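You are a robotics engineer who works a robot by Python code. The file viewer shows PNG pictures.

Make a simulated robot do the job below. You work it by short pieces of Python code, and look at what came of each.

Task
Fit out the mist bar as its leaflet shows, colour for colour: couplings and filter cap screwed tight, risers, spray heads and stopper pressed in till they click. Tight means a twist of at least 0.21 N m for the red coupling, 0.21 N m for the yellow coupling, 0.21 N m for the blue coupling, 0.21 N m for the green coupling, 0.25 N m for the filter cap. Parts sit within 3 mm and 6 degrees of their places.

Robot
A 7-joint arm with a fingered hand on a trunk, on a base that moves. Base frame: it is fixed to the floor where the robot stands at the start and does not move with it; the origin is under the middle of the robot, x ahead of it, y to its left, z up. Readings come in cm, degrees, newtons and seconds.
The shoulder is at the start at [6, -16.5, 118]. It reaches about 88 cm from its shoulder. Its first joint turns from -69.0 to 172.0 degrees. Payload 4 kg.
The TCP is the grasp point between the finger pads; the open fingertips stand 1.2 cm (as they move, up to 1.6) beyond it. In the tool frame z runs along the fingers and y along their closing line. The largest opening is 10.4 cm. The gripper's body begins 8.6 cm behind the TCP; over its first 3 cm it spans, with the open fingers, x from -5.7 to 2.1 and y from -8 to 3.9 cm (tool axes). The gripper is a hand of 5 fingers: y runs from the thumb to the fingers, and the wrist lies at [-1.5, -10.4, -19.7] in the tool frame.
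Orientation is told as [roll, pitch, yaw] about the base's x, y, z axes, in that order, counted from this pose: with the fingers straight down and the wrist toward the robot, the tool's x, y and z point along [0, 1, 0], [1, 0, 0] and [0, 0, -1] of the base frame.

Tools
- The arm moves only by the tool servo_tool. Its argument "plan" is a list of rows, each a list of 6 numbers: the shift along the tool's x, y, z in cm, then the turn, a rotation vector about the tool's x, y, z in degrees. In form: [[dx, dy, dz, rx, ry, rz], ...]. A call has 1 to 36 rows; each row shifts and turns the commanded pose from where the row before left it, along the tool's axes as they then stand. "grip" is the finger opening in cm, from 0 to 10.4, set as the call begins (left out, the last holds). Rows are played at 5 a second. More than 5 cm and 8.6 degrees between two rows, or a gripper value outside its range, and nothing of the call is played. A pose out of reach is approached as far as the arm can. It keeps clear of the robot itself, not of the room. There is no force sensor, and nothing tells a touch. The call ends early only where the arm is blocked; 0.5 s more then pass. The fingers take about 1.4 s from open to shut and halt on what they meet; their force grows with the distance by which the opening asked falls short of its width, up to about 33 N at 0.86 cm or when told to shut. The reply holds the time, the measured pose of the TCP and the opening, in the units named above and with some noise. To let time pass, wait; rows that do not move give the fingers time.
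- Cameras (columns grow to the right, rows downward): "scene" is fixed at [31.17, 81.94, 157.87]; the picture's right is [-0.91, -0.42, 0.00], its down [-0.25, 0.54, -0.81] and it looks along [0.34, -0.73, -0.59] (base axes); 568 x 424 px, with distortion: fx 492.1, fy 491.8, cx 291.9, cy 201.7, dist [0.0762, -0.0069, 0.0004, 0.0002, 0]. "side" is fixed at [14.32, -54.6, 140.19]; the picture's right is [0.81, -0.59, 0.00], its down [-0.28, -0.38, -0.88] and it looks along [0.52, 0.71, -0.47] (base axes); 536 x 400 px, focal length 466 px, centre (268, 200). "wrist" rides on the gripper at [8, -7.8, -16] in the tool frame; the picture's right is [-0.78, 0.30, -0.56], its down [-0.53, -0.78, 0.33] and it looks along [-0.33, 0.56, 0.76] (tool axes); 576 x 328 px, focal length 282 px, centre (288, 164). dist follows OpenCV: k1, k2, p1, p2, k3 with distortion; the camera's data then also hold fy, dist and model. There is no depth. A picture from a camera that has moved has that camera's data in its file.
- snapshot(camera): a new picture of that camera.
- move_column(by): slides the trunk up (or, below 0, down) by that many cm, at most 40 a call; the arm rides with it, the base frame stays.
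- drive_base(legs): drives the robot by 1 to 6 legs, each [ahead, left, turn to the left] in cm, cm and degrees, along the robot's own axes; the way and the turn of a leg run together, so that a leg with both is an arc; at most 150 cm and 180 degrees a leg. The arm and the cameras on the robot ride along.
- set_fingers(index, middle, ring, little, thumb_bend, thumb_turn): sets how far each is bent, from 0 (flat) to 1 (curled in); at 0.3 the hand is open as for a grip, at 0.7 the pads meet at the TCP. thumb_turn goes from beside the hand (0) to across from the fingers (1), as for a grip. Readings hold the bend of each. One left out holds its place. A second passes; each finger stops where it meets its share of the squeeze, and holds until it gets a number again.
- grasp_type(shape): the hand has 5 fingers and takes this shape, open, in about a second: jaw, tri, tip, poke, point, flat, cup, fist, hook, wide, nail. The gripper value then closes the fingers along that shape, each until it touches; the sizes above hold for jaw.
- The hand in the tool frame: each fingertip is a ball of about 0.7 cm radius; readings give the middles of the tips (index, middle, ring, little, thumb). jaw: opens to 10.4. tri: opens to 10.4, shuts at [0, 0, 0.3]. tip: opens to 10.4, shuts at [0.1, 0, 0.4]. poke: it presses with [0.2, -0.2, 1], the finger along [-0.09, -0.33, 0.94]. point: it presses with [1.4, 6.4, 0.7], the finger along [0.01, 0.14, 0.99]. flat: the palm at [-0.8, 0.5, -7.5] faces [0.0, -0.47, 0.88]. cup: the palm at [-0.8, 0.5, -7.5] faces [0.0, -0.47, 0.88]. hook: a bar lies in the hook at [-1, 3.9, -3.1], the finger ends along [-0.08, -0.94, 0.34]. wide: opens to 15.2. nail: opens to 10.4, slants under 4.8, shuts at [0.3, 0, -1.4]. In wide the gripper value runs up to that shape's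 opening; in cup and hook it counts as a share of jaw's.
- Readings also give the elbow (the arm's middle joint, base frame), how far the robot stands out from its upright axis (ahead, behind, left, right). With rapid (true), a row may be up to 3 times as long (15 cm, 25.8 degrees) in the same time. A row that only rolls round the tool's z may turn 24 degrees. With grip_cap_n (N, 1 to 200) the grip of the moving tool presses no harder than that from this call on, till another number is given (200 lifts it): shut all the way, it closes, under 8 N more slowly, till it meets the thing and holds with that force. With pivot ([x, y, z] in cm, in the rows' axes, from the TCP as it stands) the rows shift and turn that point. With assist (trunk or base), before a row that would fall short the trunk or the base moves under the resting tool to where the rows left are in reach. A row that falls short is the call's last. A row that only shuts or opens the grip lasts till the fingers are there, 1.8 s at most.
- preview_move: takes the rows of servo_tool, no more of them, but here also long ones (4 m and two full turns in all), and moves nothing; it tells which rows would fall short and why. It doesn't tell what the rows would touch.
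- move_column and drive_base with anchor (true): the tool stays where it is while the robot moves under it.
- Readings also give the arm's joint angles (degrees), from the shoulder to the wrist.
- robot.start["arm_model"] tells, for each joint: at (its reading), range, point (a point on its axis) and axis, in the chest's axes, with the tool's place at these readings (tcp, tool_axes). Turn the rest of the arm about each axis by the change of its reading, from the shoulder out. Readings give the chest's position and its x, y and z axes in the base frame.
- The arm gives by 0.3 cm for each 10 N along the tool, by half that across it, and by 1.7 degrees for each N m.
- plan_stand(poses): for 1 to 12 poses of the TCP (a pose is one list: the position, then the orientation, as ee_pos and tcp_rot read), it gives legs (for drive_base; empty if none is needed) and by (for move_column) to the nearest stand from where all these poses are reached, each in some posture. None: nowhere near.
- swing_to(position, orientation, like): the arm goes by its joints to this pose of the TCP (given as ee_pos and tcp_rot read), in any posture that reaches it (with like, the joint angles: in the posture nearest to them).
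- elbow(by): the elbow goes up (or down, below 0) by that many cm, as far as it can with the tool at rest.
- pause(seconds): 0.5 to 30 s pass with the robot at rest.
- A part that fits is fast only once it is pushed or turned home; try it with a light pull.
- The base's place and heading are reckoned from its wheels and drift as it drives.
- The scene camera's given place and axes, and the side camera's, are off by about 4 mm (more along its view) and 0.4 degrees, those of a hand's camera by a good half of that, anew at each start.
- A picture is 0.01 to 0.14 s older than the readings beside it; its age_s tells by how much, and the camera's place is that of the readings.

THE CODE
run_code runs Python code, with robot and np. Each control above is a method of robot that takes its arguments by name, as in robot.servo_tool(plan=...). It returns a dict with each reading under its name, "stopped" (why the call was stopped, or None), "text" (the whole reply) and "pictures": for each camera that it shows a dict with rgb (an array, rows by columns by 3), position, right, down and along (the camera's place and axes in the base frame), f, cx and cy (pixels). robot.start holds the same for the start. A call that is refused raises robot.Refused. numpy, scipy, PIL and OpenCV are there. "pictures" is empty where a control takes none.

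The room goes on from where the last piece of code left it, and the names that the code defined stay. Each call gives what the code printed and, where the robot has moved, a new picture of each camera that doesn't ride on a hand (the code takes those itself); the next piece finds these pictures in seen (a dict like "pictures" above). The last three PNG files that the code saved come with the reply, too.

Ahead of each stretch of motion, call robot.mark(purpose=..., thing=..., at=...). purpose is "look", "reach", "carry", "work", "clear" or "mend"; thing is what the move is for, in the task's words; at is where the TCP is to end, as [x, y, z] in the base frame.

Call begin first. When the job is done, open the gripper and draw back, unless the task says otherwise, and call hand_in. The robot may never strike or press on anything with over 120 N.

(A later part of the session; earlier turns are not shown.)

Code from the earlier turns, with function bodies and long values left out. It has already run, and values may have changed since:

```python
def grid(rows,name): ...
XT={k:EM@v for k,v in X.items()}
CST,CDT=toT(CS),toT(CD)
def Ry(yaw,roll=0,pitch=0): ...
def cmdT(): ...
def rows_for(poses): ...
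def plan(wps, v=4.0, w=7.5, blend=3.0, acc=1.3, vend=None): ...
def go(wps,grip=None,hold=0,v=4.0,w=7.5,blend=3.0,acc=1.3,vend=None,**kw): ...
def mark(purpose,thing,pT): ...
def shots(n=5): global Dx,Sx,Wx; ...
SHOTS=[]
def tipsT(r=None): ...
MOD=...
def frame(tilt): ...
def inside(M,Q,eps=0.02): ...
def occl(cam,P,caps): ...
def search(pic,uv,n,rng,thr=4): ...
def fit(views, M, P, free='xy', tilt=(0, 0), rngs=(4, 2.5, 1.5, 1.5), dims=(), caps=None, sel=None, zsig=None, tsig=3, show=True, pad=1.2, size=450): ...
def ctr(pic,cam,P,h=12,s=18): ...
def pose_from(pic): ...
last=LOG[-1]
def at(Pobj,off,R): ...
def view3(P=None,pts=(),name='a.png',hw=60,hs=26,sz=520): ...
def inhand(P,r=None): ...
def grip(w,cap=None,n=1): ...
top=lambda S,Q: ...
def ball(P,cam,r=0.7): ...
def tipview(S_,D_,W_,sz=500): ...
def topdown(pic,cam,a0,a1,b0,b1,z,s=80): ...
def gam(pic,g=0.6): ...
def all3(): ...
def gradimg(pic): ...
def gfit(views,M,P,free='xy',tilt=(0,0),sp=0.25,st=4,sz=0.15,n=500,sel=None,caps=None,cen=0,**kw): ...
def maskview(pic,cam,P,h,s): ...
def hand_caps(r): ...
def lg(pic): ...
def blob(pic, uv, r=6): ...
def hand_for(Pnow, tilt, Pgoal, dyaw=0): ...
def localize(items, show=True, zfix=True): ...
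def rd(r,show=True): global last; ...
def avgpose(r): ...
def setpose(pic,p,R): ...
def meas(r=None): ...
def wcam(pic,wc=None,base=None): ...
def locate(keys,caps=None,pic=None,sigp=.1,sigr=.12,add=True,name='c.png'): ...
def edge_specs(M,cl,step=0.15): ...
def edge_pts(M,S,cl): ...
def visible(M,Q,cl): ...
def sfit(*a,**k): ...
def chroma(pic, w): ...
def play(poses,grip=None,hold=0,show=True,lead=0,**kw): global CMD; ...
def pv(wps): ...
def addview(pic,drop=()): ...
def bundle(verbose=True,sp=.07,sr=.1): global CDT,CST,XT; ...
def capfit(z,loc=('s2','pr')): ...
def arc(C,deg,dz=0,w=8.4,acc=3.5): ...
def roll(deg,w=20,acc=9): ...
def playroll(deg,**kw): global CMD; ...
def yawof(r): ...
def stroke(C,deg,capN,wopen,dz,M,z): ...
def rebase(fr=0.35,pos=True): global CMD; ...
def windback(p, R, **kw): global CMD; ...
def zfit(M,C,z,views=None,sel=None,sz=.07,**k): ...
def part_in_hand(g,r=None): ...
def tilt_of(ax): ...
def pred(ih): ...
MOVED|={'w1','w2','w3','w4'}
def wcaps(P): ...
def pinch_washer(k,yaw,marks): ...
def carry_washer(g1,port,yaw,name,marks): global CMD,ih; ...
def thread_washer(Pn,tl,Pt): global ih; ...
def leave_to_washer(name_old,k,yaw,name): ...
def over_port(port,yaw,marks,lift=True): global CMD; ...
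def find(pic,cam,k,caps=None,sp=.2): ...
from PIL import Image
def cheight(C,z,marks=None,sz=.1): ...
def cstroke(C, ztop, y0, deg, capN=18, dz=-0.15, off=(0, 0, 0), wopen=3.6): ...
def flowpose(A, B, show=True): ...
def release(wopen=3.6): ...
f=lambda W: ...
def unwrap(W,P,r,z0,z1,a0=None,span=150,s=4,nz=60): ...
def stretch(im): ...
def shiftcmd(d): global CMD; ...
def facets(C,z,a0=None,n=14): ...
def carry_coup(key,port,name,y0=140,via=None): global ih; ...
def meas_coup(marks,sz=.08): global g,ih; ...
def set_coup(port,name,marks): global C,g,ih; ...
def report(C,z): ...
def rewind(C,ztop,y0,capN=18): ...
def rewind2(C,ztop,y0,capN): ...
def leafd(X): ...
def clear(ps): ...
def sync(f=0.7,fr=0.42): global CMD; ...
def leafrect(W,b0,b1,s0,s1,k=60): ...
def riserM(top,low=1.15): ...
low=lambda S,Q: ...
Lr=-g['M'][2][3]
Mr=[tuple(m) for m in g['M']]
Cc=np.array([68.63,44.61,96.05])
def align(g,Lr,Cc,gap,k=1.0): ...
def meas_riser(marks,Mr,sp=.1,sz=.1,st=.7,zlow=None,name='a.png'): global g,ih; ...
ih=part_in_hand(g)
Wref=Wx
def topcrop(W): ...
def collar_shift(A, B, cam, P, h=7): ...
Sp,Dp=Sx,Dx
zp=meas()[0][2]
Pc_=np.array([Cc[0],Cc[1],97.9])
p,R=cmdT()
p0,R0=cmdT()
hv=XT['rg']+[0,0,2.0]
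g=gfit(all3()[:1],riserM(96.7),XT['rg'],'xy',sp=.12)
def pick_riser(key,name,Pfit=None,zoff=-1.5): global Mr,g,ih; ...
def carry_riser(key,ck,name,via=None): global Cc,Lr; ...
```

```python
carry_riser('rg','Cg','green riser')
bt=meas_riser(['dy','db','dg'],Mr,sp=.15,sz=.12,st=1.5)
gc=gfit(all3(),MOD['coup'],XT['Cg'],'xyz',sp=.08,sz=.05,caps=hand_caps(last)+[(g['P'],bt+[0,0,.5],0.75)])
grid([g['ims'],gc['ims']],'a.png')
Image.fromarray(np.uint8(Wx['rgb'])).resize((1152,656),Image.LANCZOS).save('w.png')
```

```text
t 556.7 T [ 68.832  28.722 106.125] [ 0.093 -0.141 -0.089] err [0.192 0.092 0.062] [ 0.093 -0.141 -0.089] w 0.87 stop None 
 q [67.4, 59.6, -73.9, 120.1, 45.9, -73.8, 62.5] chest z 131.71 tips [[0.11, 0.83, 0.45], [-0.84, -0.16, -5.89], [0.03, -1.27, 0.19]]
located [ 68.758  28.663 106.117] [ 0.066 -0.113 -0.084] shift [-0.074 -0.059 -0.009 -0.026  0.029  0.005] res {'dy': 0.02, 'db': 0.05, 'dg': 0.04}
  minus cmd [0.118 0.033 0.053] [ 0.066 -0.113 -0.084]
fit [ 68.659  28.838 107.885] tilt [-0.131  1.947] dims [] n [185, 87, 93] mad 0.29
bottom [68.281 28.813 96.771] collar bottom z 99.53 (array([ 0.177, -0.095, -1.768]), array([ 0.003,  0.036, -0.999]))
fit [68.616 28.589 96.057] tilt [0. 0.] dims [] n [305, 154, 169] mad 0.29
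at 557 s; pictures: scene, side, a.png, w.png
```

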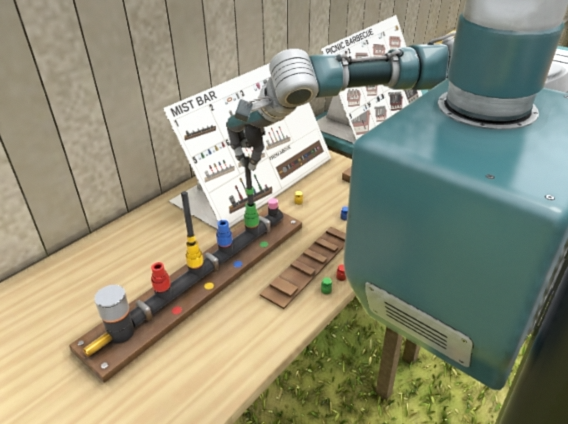

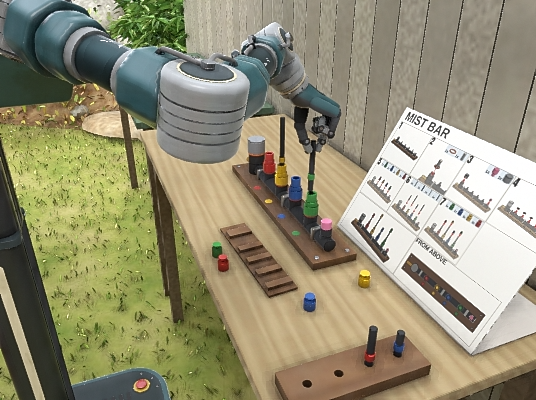

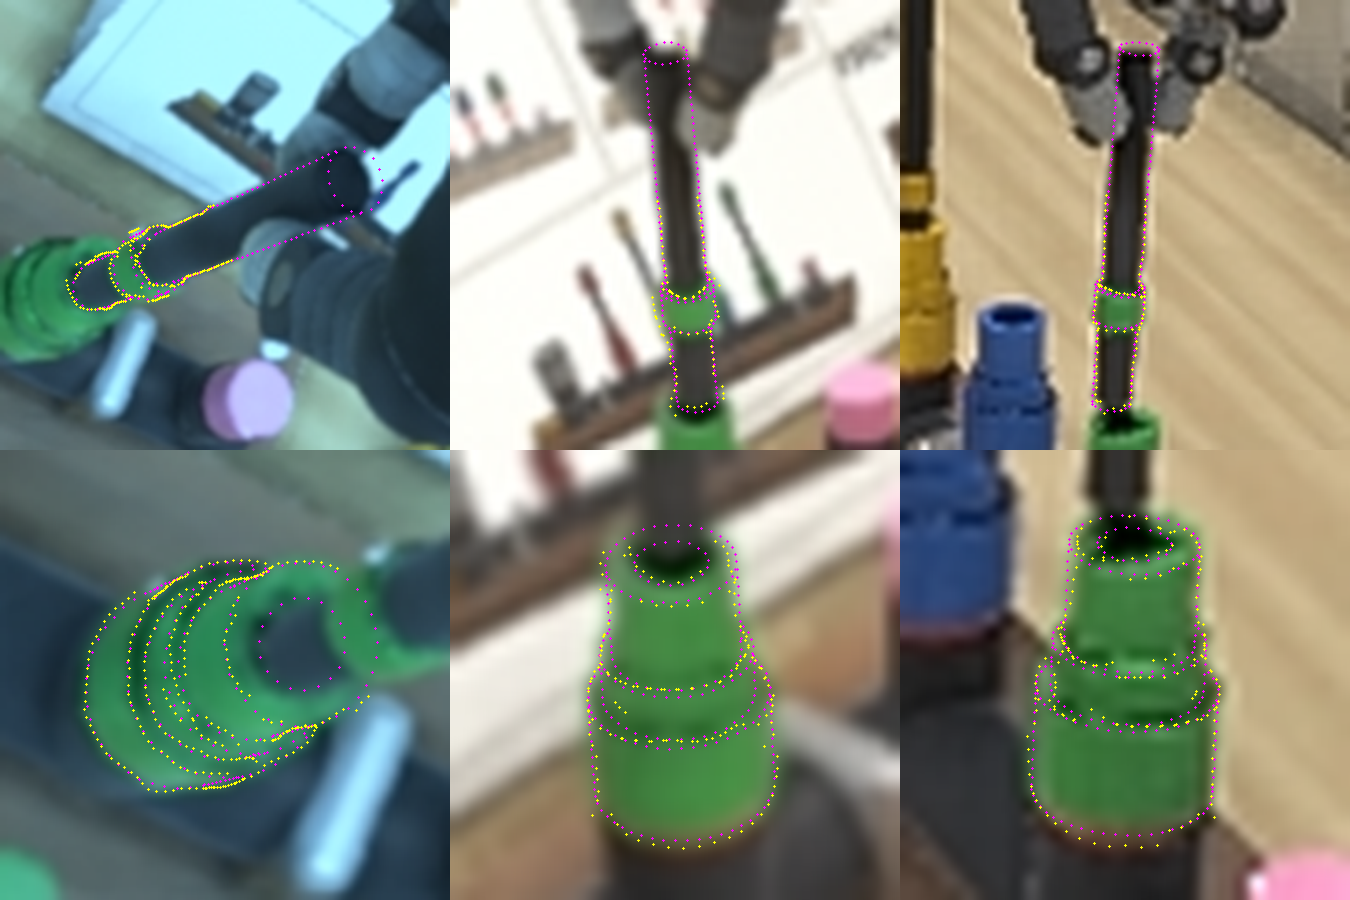

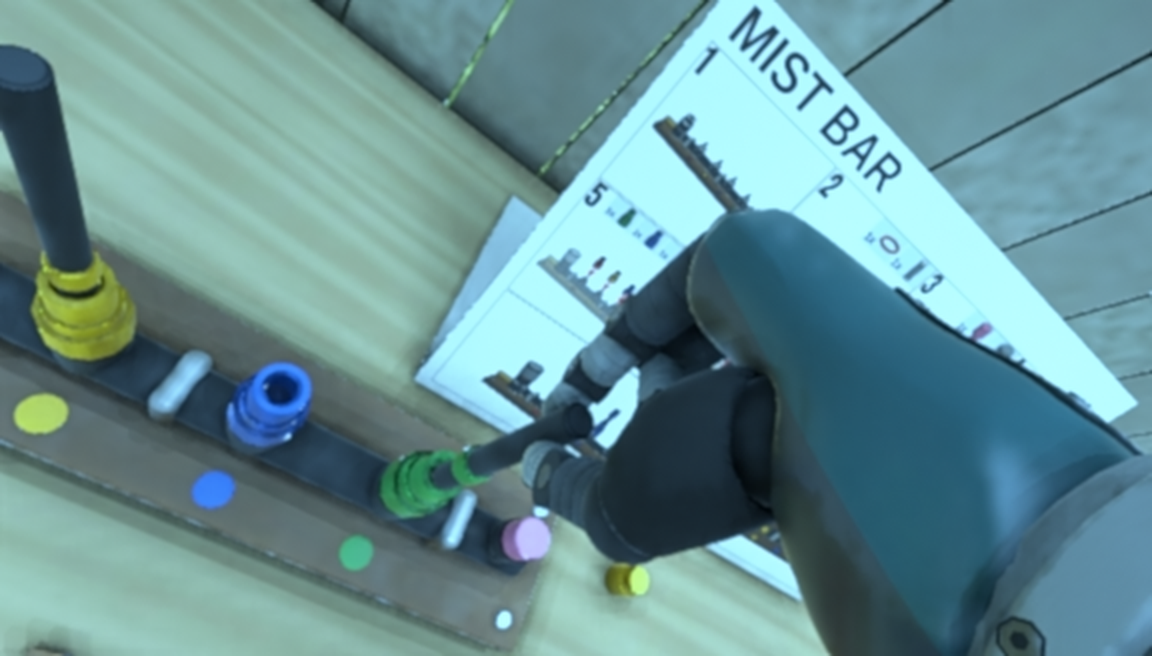

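```python
ih=part_in_hand(g); Cc=np.array([68.63,28.61,96.03])
p1,R1=align(g,Lr,Cc,0.35)
go([(p1,R1)],v=0.5,w=1.0,acc=0.3)
bt=meas_riser(['dy','db','dg'],Mr)
view3(Cc+[0,0,.5],name='b.png',hw=25,hs=18)
```

```text
t 558.0 T [ 68.825  28.308 105.59 ] [ 0.048 -1.93  -0.213] err [ 0.037 -0.131 -0.146] [-0.106  0.057 -0.185] w 0.87 stop None 
 q [66.1, 60.6, -74.1, 120.9, 43.1, -72.1, 63.6] chest z 131.71 tips [[0.11, 0.83, 0.45], [-0.84, -0.16, -5.89], [0.03, -1.27, 0.19]]
located [ 68.799  28.319 105.594] [ 0.049 -1.918 -0.21 ] shift [-0.026  0.011  0.004  0.     0.012  0.003] res {'dy': 0.06, 'db': 0.21, 'dg': 0.11}
  minus cmd [ 0.011 -0.12  -0.142] [-0.106  0.069 -0.182]
fit [ 68.581  28.576 107.322] tilt [-0.701 -0.21 ] dims [] n [198, 85, 93] mad 0.27
bottom [68.622 28.44  96.203] collar bottom z 98.97 (array([ 0.257, -0.161, -1.734]), array([ 0.013,  0.03 , -0.999]))
at 558 s; pictures: scene, side, a.png, b.png
```

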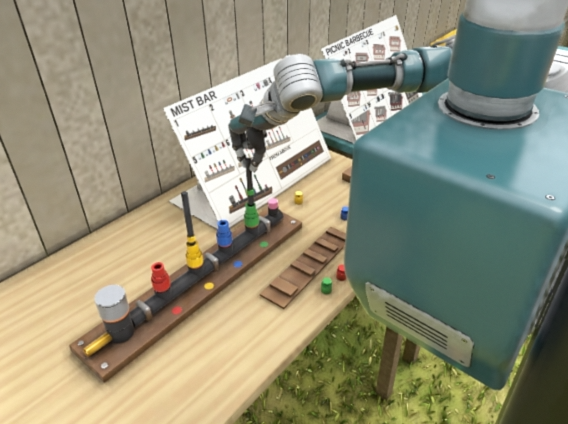

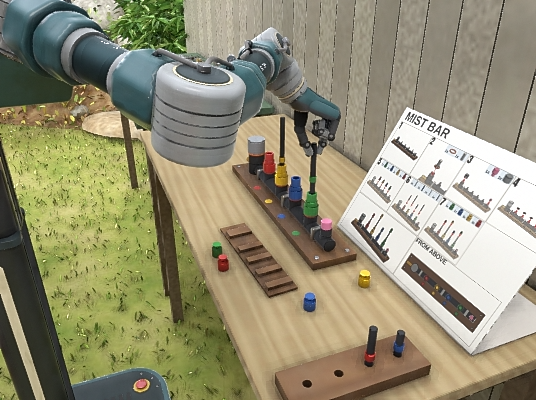

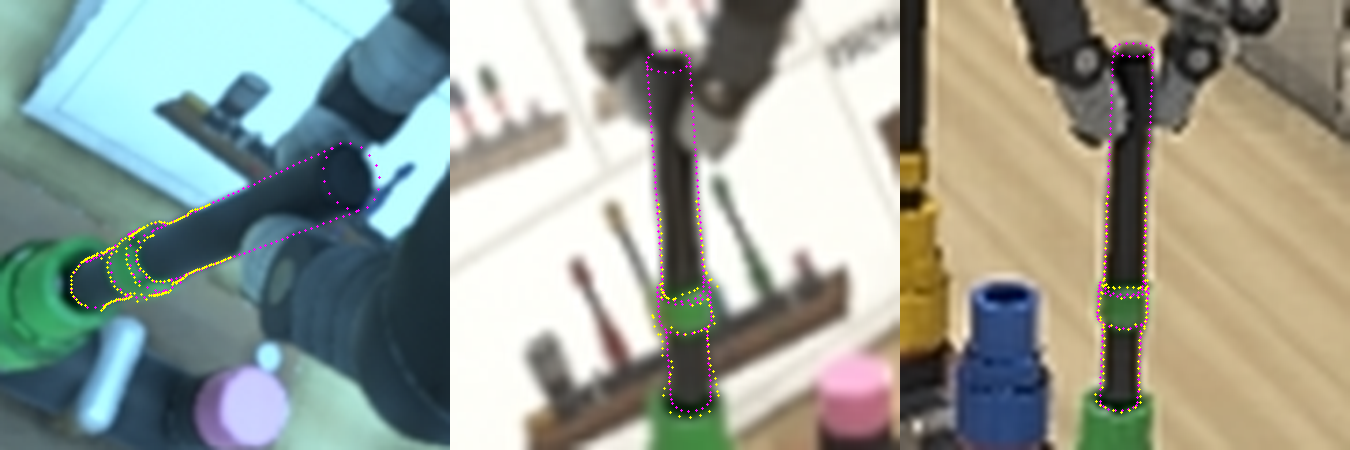

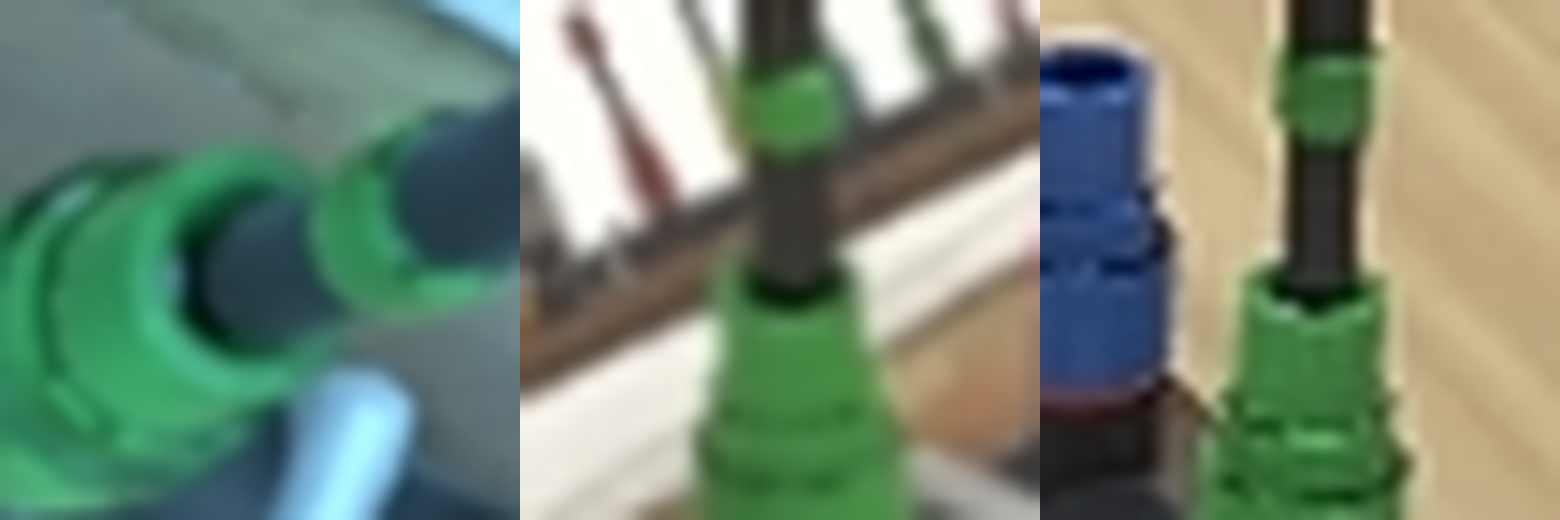

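```python
def press_riser(name,marks,zgoal=93.52):
    global ih,Sp,Dp,zp,bt,Wref
    Wref=Wx; ih=part_in_hand(g); rebase(); p,R=cmdT(); d=np.array([Cc[0]-bt[0],Cc[1]-bt[1],0])*0.8; dz=bt[2]-zgoal; z0=p[2]; zb0=bt[2]
    mark('work',name,p+d-[0,0,dz])
    go([(p+d-[0,0,0.12],R),(p+d-[0,0,dz],R)],v=0.5,acc=0.2,blend=0.1,vend=0.12)
    bt=meas_riser(marks,Mr,zlow=96.3,sz=.25); Sp,Dp=Sx,Dx; zp=meas()[0][2]
    print('hand came down %.2f -> foot at %.2f if no slip; overtravel %.2f'%(z0-zp,zb0-(z0-zp),zp-cmdT()[0][2]))
    Image.fromarray(np.hstack([topcrop(Wref),topcrop(Wx)])).save('c.png'); view3(Cc+[0,0,.5],name='b.png',hw=25,hs=18)
def pull_riser(marks,up=0.4):
    p,R=cmdT(); go([(np.r_[p[:2],zp+up],R)],v=0.4,acc=0.25)
    shots(8); locate(marks,name=None); Pc_=np.array([Cc[0],Cc[1],97.9])
    print('collar rose',collar_shift(Sp,Sx,CST,Pc_),collar_shift(Dp,Dx,CDT,Pc_),'hand rose %.2f of %.2f'%(meas()[0][2]-zp,up))
    view3(Cc+[0,0,.5],name='b.png',hw=25,hs=18)
press_riser('green riser',['dy','db','dg'])
```

```text
t 560.2 T [ 68.925  28.504 103.565] [ 0.107 -2.359 -0.267] err [0.119 0.048 0.654] [-0.012 -0.397 -0.174] w 0.85 stop None 
 q [63.5, 59.8, -74.9, 119.6, 39.7, -70.0, 64.7] chest z 131.62 tips [[0.24, 0.69, 0.32], [-0.84, -0.16, -5.89], [-0.03, -1.2, 0.25]]
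located [ 68.872  28.435 103.474] [ 0.066 -2.347 -0.337] shift [-0.052 -0.069 -0.092 -0.041  0.013 -0.072] res {'dy': 0.35, 'db': 0.42, 'dg': 0.06}
  minus cmd [ 0.067 -0.021  0.563] [-0.053 -0.384 -0.245]
fit [ 68.827  28.573 105.381] tilt [0.816 1.62 ] dims [] n [144, 56, 67] mad 0.24
bottom [68.512 28.731 94.266] collar bottom z 97.03 (array([ 0.139,  0.031, -1.907]), array([-0.013,  0.069, -0.998]))
hand came down 2.12 -> foot at 94.08 if no slip; overtravel 0.56
at 560 s; pictures: scene, side, a.png, c.png, b.png
```

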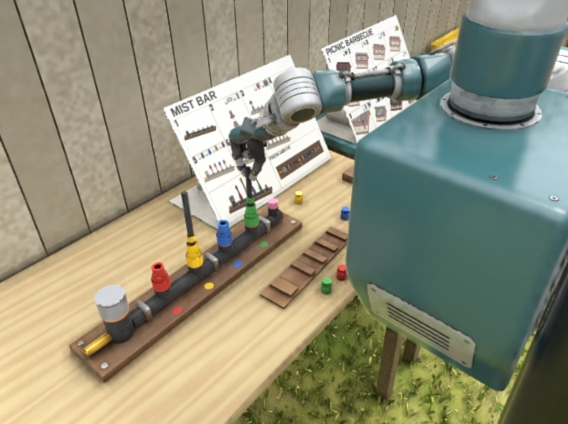

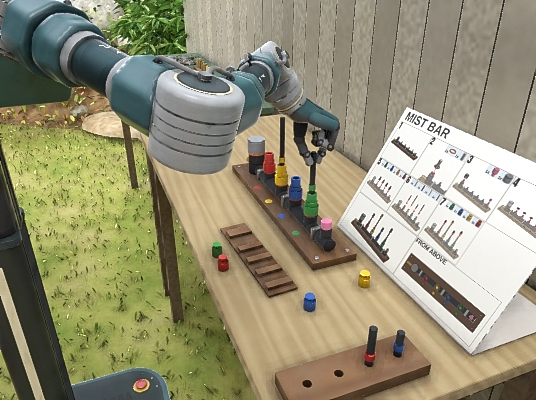

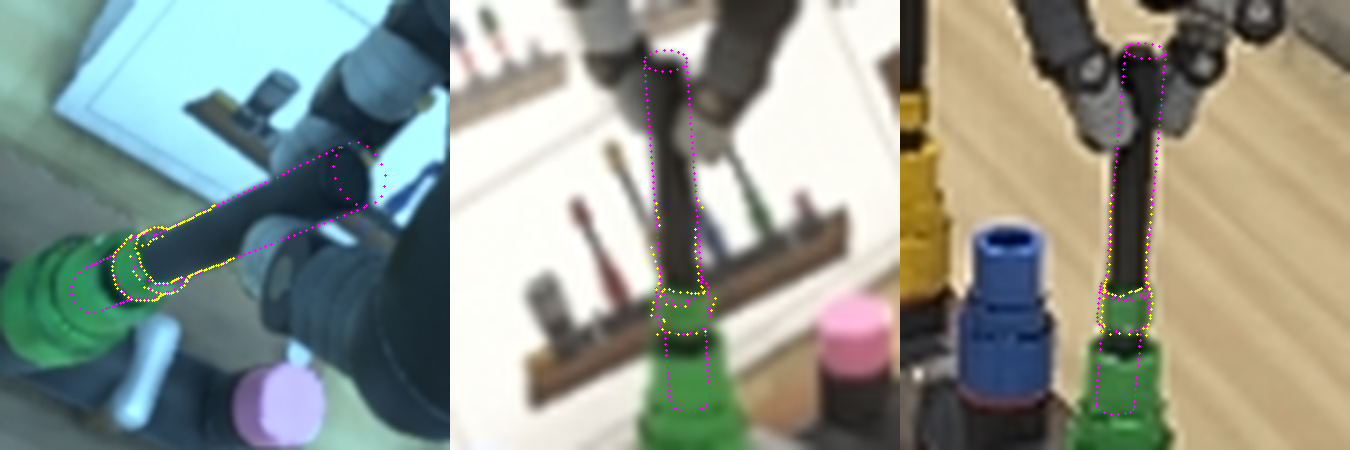

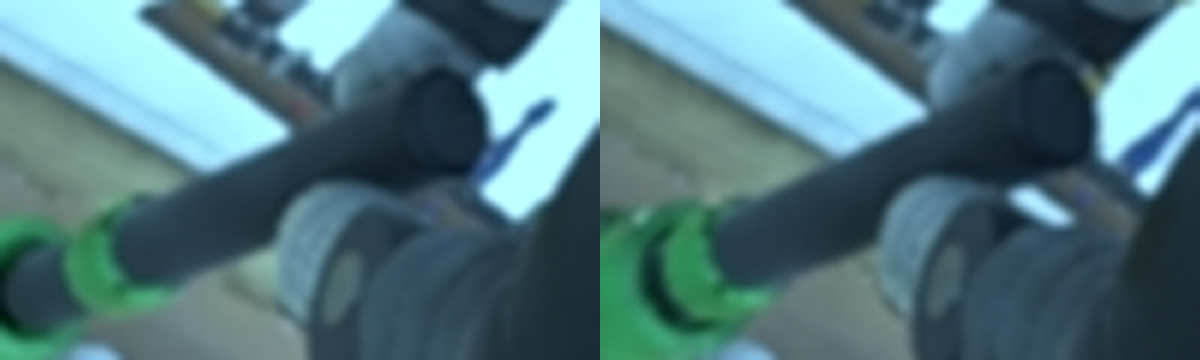

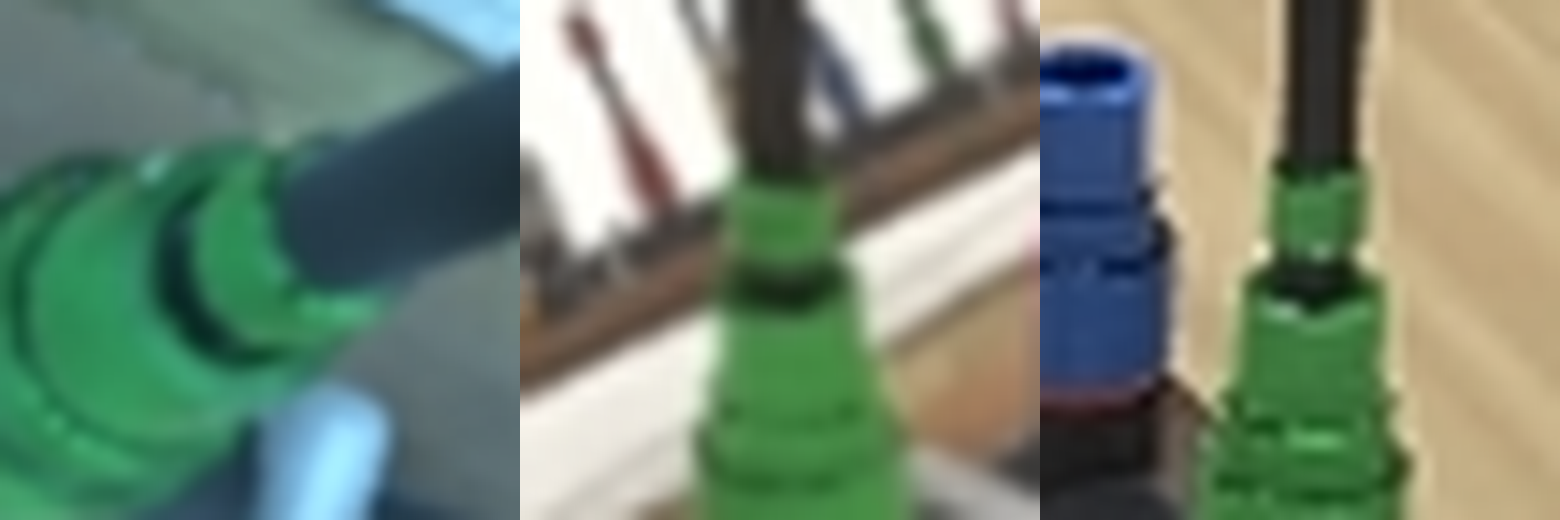

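```python
pull_riser(['dy','db','dg'],0.45)
```

```text
t 561.3 T [ 68.85   28.521 103.688] [ 0.145 -1.803 -0.148] err [ 0.044  0.065 -0.236] [ 0.028  0.159 -0.053] w 0.71 stop None 
 q [63.8, 60.0, -74.6, 120.2, 40.4, -70.8, 64.5] chest z 131.7 tips [[0.08, 0.8, 0.41], [-0.84, -0.16, -5.89], [-0.03, -1.2, 0.25]]
located [ 68.806  28.444 103.642] [ 0.11  -1.791 -0.193] shift [-0.044 -0.077 -0.046 -0.035  0.013 -0.047] res {'dy': 0.17, 'db': 0.16, 'dg': 0.09}
  minus cmd [ 0.    -0.012 -0.281] [-0.007  0.172 -0.1  ]
collar rose (np.float64(-0.01999999999999935), np.float32(0.044134934)) (np.float64(-0.01999999999999935), np.float32(0.042846914)) hand rose 0.17 of 0.45
at 561 s; pictures: scene, side, b.png
```

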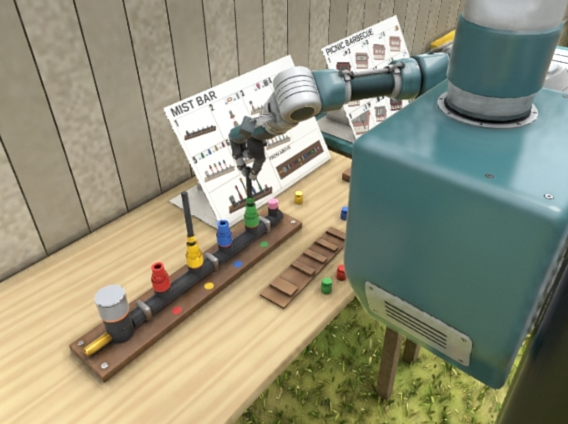

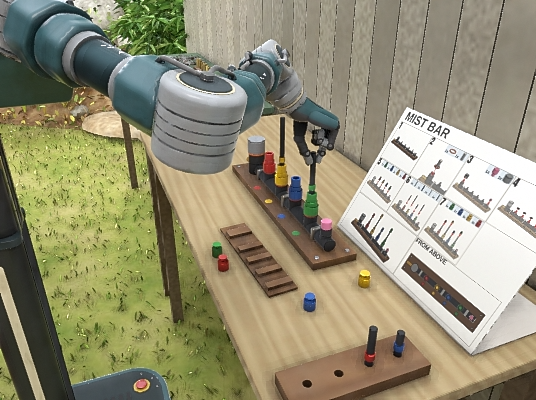

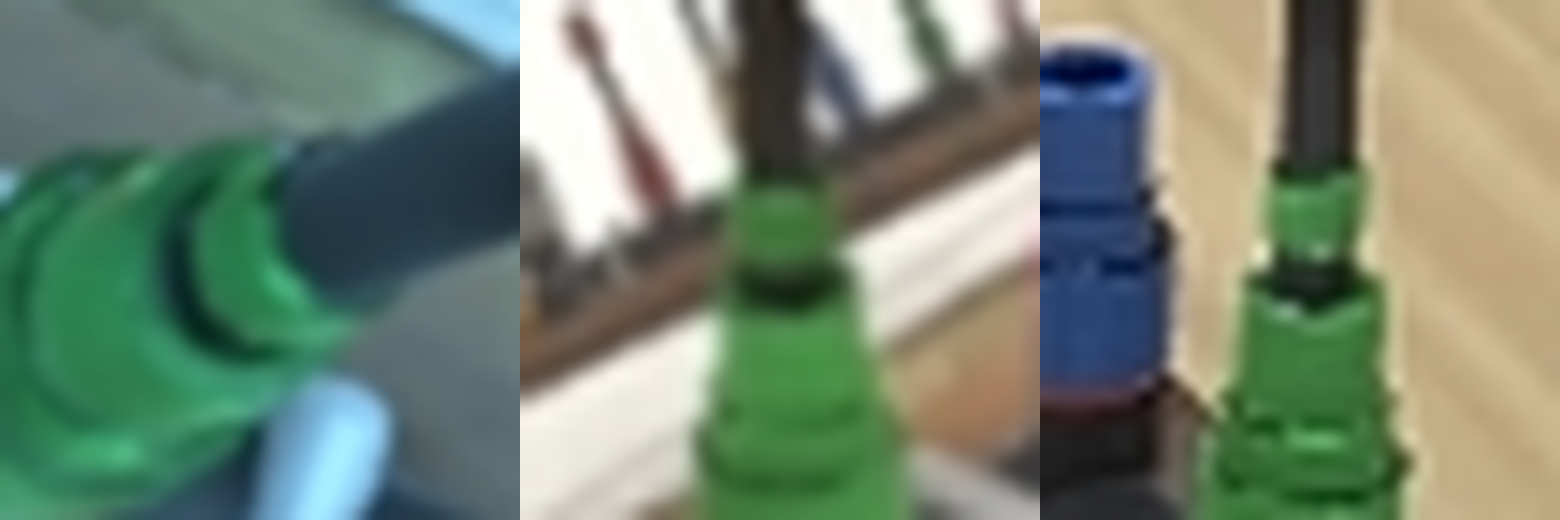

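```python
XT['Rg']=np.array([68.63,28.62,105.35])
def goto_riser(key,name,lift=4.5,via=None,zoff=-1.5):
    global g
    p0,R0=cmdT(); pg_=at(XT[key],[0.03,0.0,zoff],Ry(0)); mark('reach',name,pg_)
    go([(p0+[0,0,lift],R0)]+(via or [])+[(pg_+[0,0.5,8],Ry(0)),(pg_,Ry(0))],grip=2.8,lead=1,blend=4,vend=0.6)
    shots(6); locate(['hb','hy'],name=None)
    g=gfit(all3()[:1],riserM(XT[key][2]),XT[key],'xy',sp=.15); print('in hand',inhand(g['P']))
    grid([g['ims']],'a.png'); view3(name='b.png',hs=30)
goto_riser('rr','red riser')
```

```text
t 567.0 T [59.928 -8.781 92.639] [ 0.049 -0.174  0.082] err [ 0.058  0.059 -0.061] [ 0.049 -0.174  0.082] w 2.81 stop None 
 q [48.8, 90.3, -83.8, 84.0, 108.8, -18.9, -20.1] chest z 131.78 tips [[-0.04, 2.11, 0.4], [-0.77, -0.32, -4.79], [0.01, -2.32, 0.27]]
located [59.96  -8.829 92.74 ] [ 0.089 -0.3    0.513] shift [ 0.032 -0.048  0.101  0.041 -0.126  0.431] res {'hb': 0.53, 'hy': 5.74}
  minus cmd [0.09  0.011 0.04 ] [ 0.091 -0.3    0.513]
fit [59.951 -8.842 94.2  ] tilt [0. 0.] dims [] n [238] mad 0.14
in hand [-0.011 -0.002 -1.46 ]
at 567 s; pictures: scene, side, a.png, b.png
```

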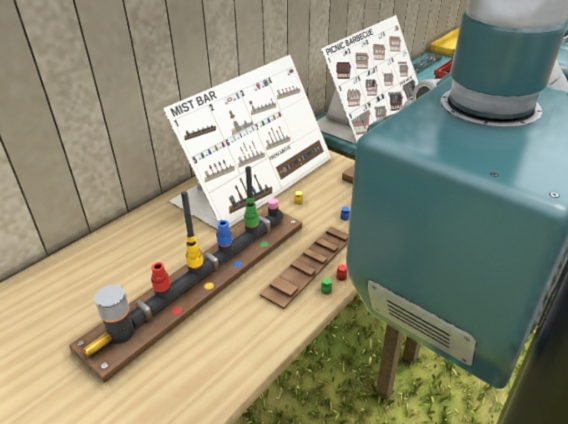

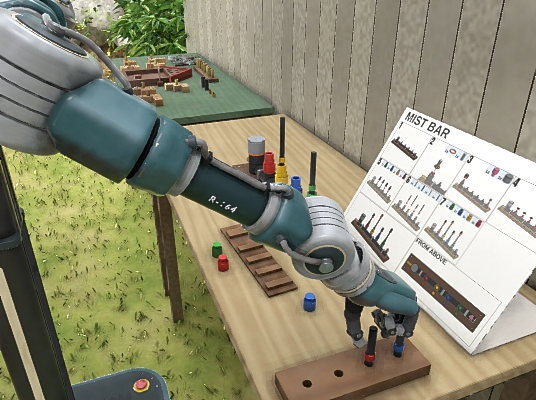

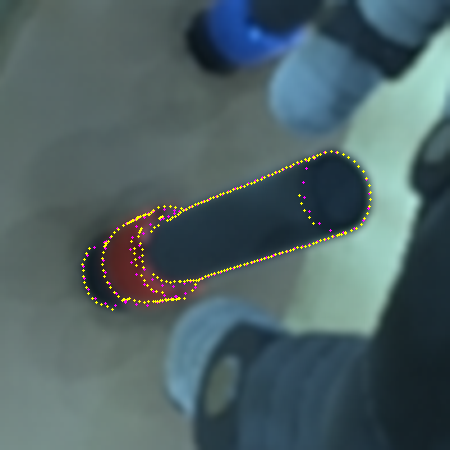

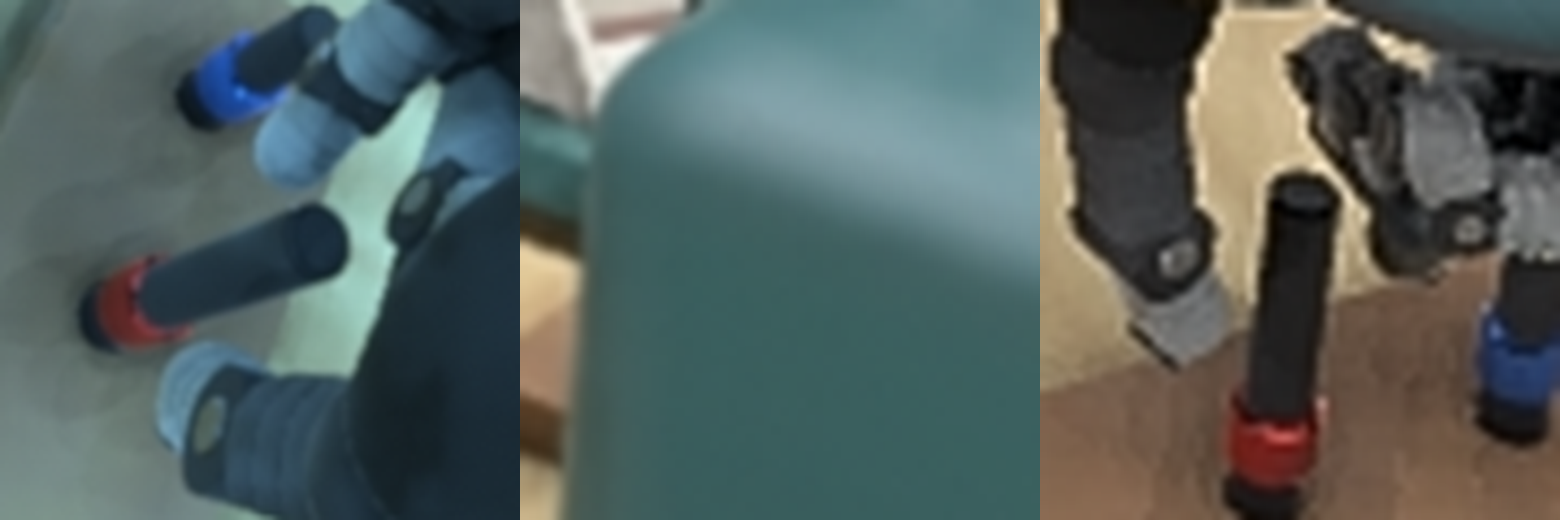

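```python
last.pop('true',None)
grip(0,22); print(last['bend'])
shots(5); Mr=riserM(94.2)
g=gfit(all3()[::2],Mr,XT['rr'],'xyt',sp=.12,st=1,cen=-6); ih=part_in_hand(g); print(ih); MOVED.add('rr'); grid([g['ims']],'c.png'); Mr=riserM(94.2,2.77)
BOX=[((-5.8,-1.6,-9),(-0.2,4.6,-2.8)),((-5.7,-8,-11.6),(2.1,3.9,-8.6)),((-1,0,-9),(2.4,4.8,-2)),((-0.9,0,-2),(0.9,3.9,1.1)),((-1.6,-4.3,-9),(1.6,0,-2)),((-1,-3.4,-2),(1,0,1.1)),((-6.5,-15.5,-25),(3.5,-3,-11.6)),((3,-10.5,-19),(10.5,-5,-13))]
OBST={'Ry':(XT['Ry'],0.56),'Rg':(XT['Rg'],0.56)}
def boxd(p,R,skip=()):
    best=(99,None)
    for k,(T,r) in OBST.items():
        if k in skip: continue
        X=np.array([[T[0],T[1],z] for z in np.linspace(96,T[2],25)]); Q=(X-p)@R
        for lo,hi in BOX:
            d=np.linalg.norm(np.maximum(np.maximum(np.array(lo)-Q,Q-np.array(hi)),0),axis=1).min()-r
            if d<best[0]: best=(d,k)
    return best[0]
def clr(ps,skip=()): return [round(float(boxd(p,R,skip)),1) for p,R in ps]
Cc=np.array([68.62,52.62,96.03]); Lr=-Mr[2][3]; p0,R0=cmdT(); Rh=Ry(0,0,-2.0)
ph=at(Cc+[0,0,0.5+Lr],[ih[0][0],0.0,ih[0][2]],Rh)
W=[(p0+[0,0,7],R0),(np.array([60,52,106]),Rh),(ph+[-0.3,0,1.8],Rh),(ph,Rh)]
ps=plan(W,blend=5,acc=0.8,vend=0.7); print(len(ps),clr(ps),boxd(ph-[0,0,2.4],Rh))
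print(robot.preview_move(plan=rows_for(ps)[0])['text'].split('fingertips')[0])
```

```text
t 568.3 T [59.937 -8.788 92.649] [ 0.05  -0.175  0.089] err [ 0.067  0.052 -0.051] [ 0.05  -0.175  0.089] w 0.73 stop None 
 q [48.8, 90.3, -83.8, 84.0, 108.8, -18.9, -20.1] chest z 131.78 tips [[0.26, 0.94, 0.39], [-0.75, -0.31, -4.92], [-0.06, -1.11, 0.3]]
[0.68, 0.95, 0.97, 0.98, 0.67, 1.0]
fit [59.894 -8.726 94.199] tilt [-0.526  0.38 ] dims [] n [183, 114] mad 0.34
(array([ 0.064, -0.037, -1.55 ]), array([ 0.01,  0.01, -1.  ]))
25 [29.7, 29.8, 30.0, 29.7, 27.7, 24.7, 22.0, 19.7, 15.9, 12.2, 8.5, 5.3, 3.4, 3.4, 3.9, 5.0, 3.5, 3.3, 3.5, 2.3, 1.5, 1.5, 1.6, 1.6, 1.6] 1.5763560010866153
every row is in reach
at 568 s; pictures: scene, side, c.png
```

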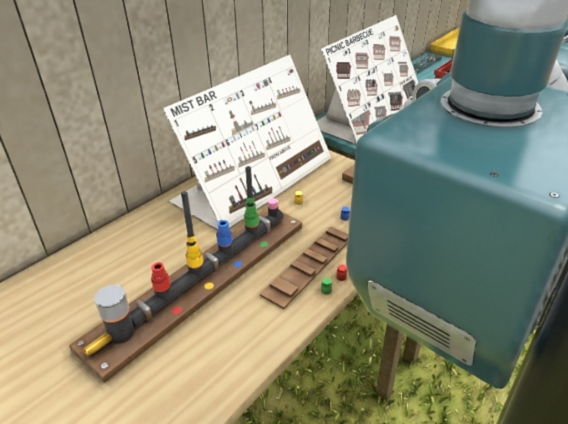

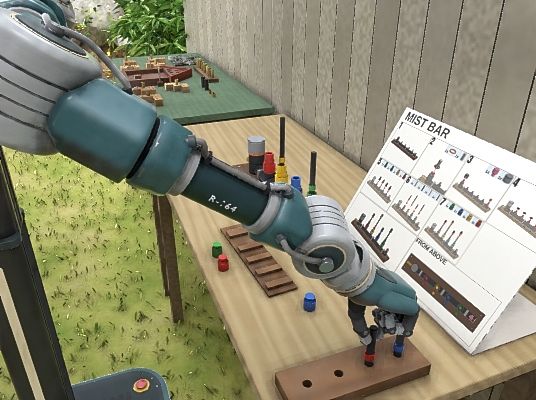

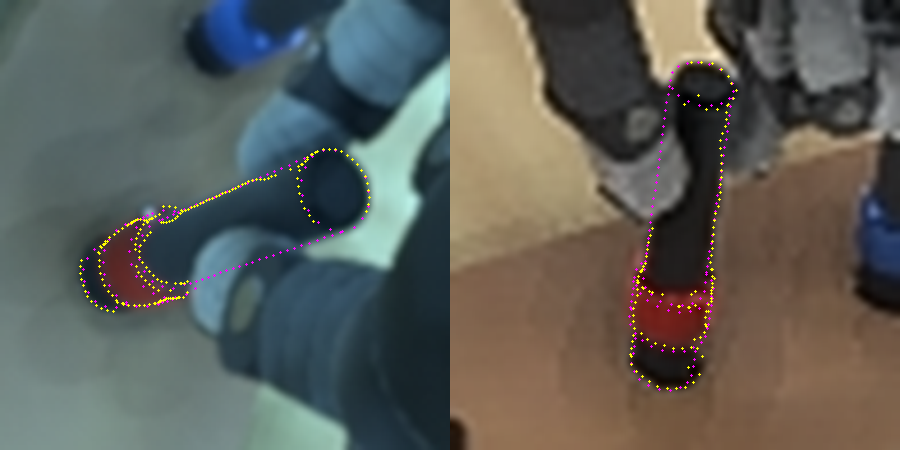

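```python
mark('carry','red riser',ph-[0,0,2.3])
play(ps)
ih=(np.array([ih[0][0],0.0,ih[0][2]]),np.array([0.003,0.035,-0.999]))
bt=meas_riser(['dr','dy','db'],Mr,sp=.15,sz=.12,st=1.5)
gc=gfit(all3(),MOD['coup'],XT['Cr'],'xyz',sp=.08,sz=.05,caps=hand_caps(last)+[(g['P'],bt+[0,0,.5],0.75)])
grid([g['ims'],gc['ims']],'a.png')
Image.fromarray(np.uint8(Wx['rgb'])).resize((1152,656),Image.LANCZOS).save('w.png')
```

```text
t 574.3 T [ 68.646  52.726 103.689] [ 0.269 -1.884 -0.156] err [-0.028  0.17   0.088] [ 0.269  0.116 -0.147] w 0.55 stop None 
 q [67.0, 20.1, -80.2, 107.6, 30.9, -92.3, 80.7] chest z 132.06 tips [[0.07, 0.93, 0.4], [-0.82, -0.18, -5.93], [0.11, -1.14, 0.28]]
located [ 68.673  52.658 103.713] [ 0.23  -1.893 -0.055] shift [ 0.027 -0.068  0.024 -0.04  -0.009  0.1  ] res {'dr': 0.16, 'dy': 0.05, 'db': 0.26}
  minus cmd [-0.001  0.102  0.112] [ 0.23   0.107 -0.047]
fit [ 68.742  52.817 105.488] tilt [0.136 1.155] dims [] n [142, 76, 54] mad 0.33
bottom [68.568 52.838 96.87 ] collar bottom z 99.64 (array([ 0.166,  0.127, -1.772]), array([ 0.002,  0.053, -0.999]))
fit [68.571 52.616 96.16 ] tilt [0. 0.] dims [] n [342, 166, 135] mad 0.32
at 574 s; pictures: scene, side, a.png, w.png
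```

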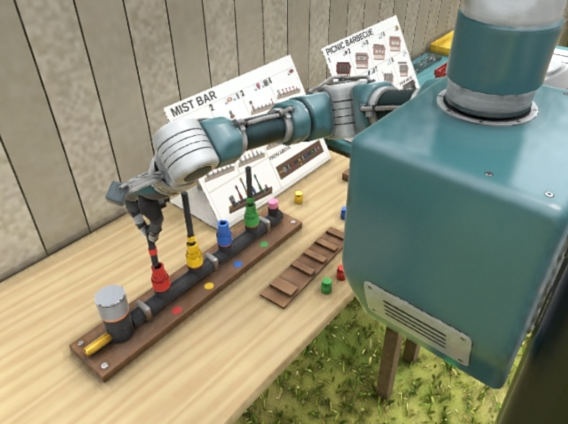

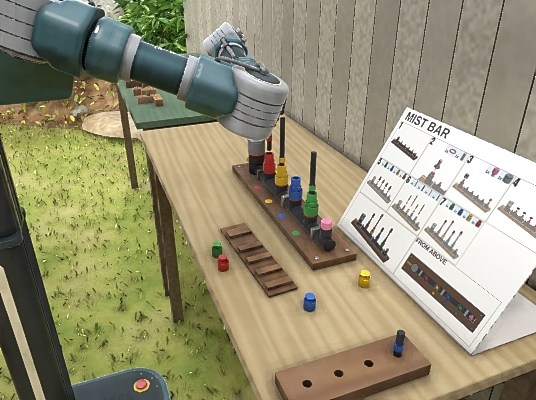

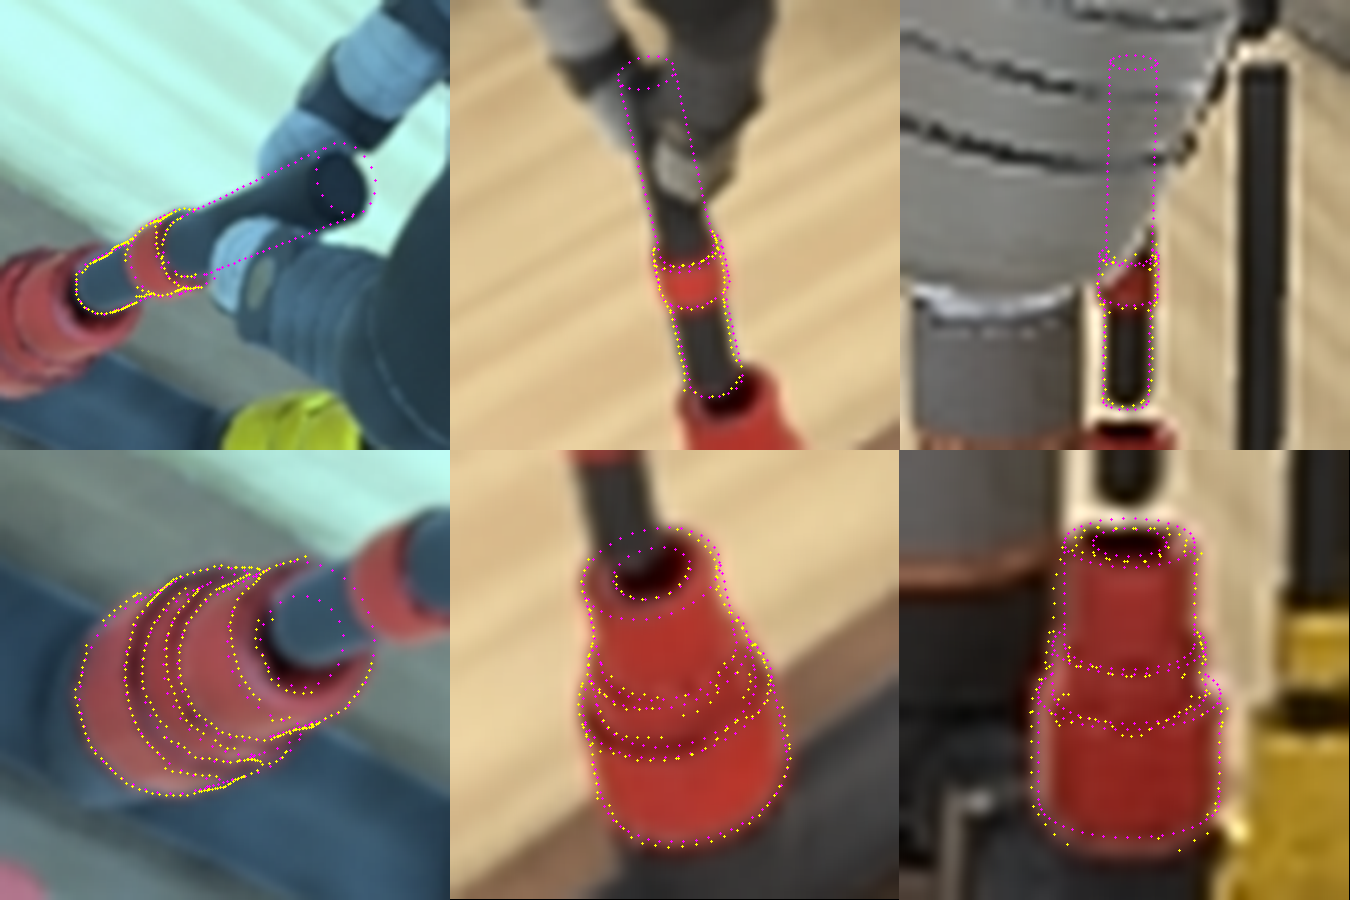

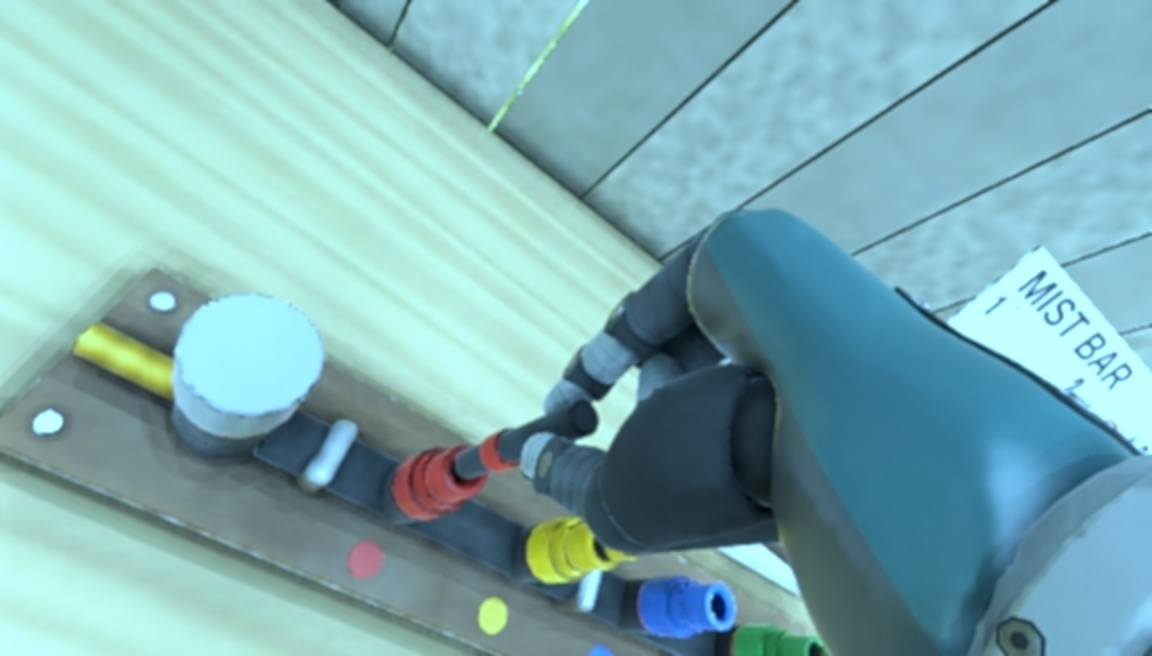

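```python
def press_riser2(name,marks,Cxy,zgoal=93.52,kt=0.6):
    global ih,Sp,Dp,zp,bt,Wref
    Wref=Wx; ih=part_in_hand(g); rebase(); p,R=cmdT(); z0=p[2]; zb0=bt[2]
    D=frame(np.array(g['tilt'])*kt).T; d=np.array([Cxy[0]-bt[0],Cxy[1]-bt[1],0])*0.85
    p1=bt+D@(p-bt)+d; R1=D@R; dz=bt[2]-zgoal
    mark('work',name,p1-[0,0,dz])
    go([(p1-[0,0,max(0.1,bt[2]-96.45)],R1),(p1-[0,0,dz],R1)],v=0.5,w=3,acc=0.2,blend=0.1,vend=0.12)
    bt=meas_riser(marks,Mr,zlow=96.3,sz=.25); Sp,Dp=Sx,Dx; zp=meas()[0][2]
    print('hand came down %.2f -> foot at %.2f if no slip; overtravel %.2f'%(z0-zp,zb0-(z0-zp),zp-cmdT()[0][2]))
    Image.fromarray(np.hstack([topcrop(Wref),topcrop(Wx)])).save('c.png'); view3(Cc+[0,0,.5],name='b.png',hw=25,hs=18)
press_riser2('red riser',['dr','dy','db'],[68.59,52.62],zgoal=93.58)
```

```text
t 576.5 T [ 68.664  52.576 101.176] [ 0.515 -2.876 -0.058] err [0.056 0.093 0.753] [ 0.515 -0.22  -0.017] w 0.56 stop None 
 q [64.2, 20.5, -81.9, 106.6, 26.9, -89.4, 81.5] chest z 132.15 tips [[0.07, 0.93, 0.4], [-0.82, -0.18, -5.93], [0.11, -1.14, 0.28]]
located [ 68.62   52.521 101.174] [ 0.512 -2.861 -0.15 ] shift [-0.045 -0.055 -0.003 -0.003  0.014 -0.092] res {'dr': 0.12, 'dy': 0.47, 'db': 1.24}
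  minus cmd [0.011 0.038 0.75 ] [ 0.511 -0.207 -0.11 ]
fit [ 69.054  52.344 102.919] tilt [3.499 5.454] dims [] n [90, 46, 38] mad 0.24
bottom [68.235 52.869 94.354] collar bottom z 97.07 (array([-0.16 ,  0.521, -1.723]), array([-0.052,  0.145, -0.988]))
hand came down 2.54 -> foot at 94.33 if no slip; overtravel 0.75
at 577 s; pictures: scene, side, a.png, c.png, b.png
```

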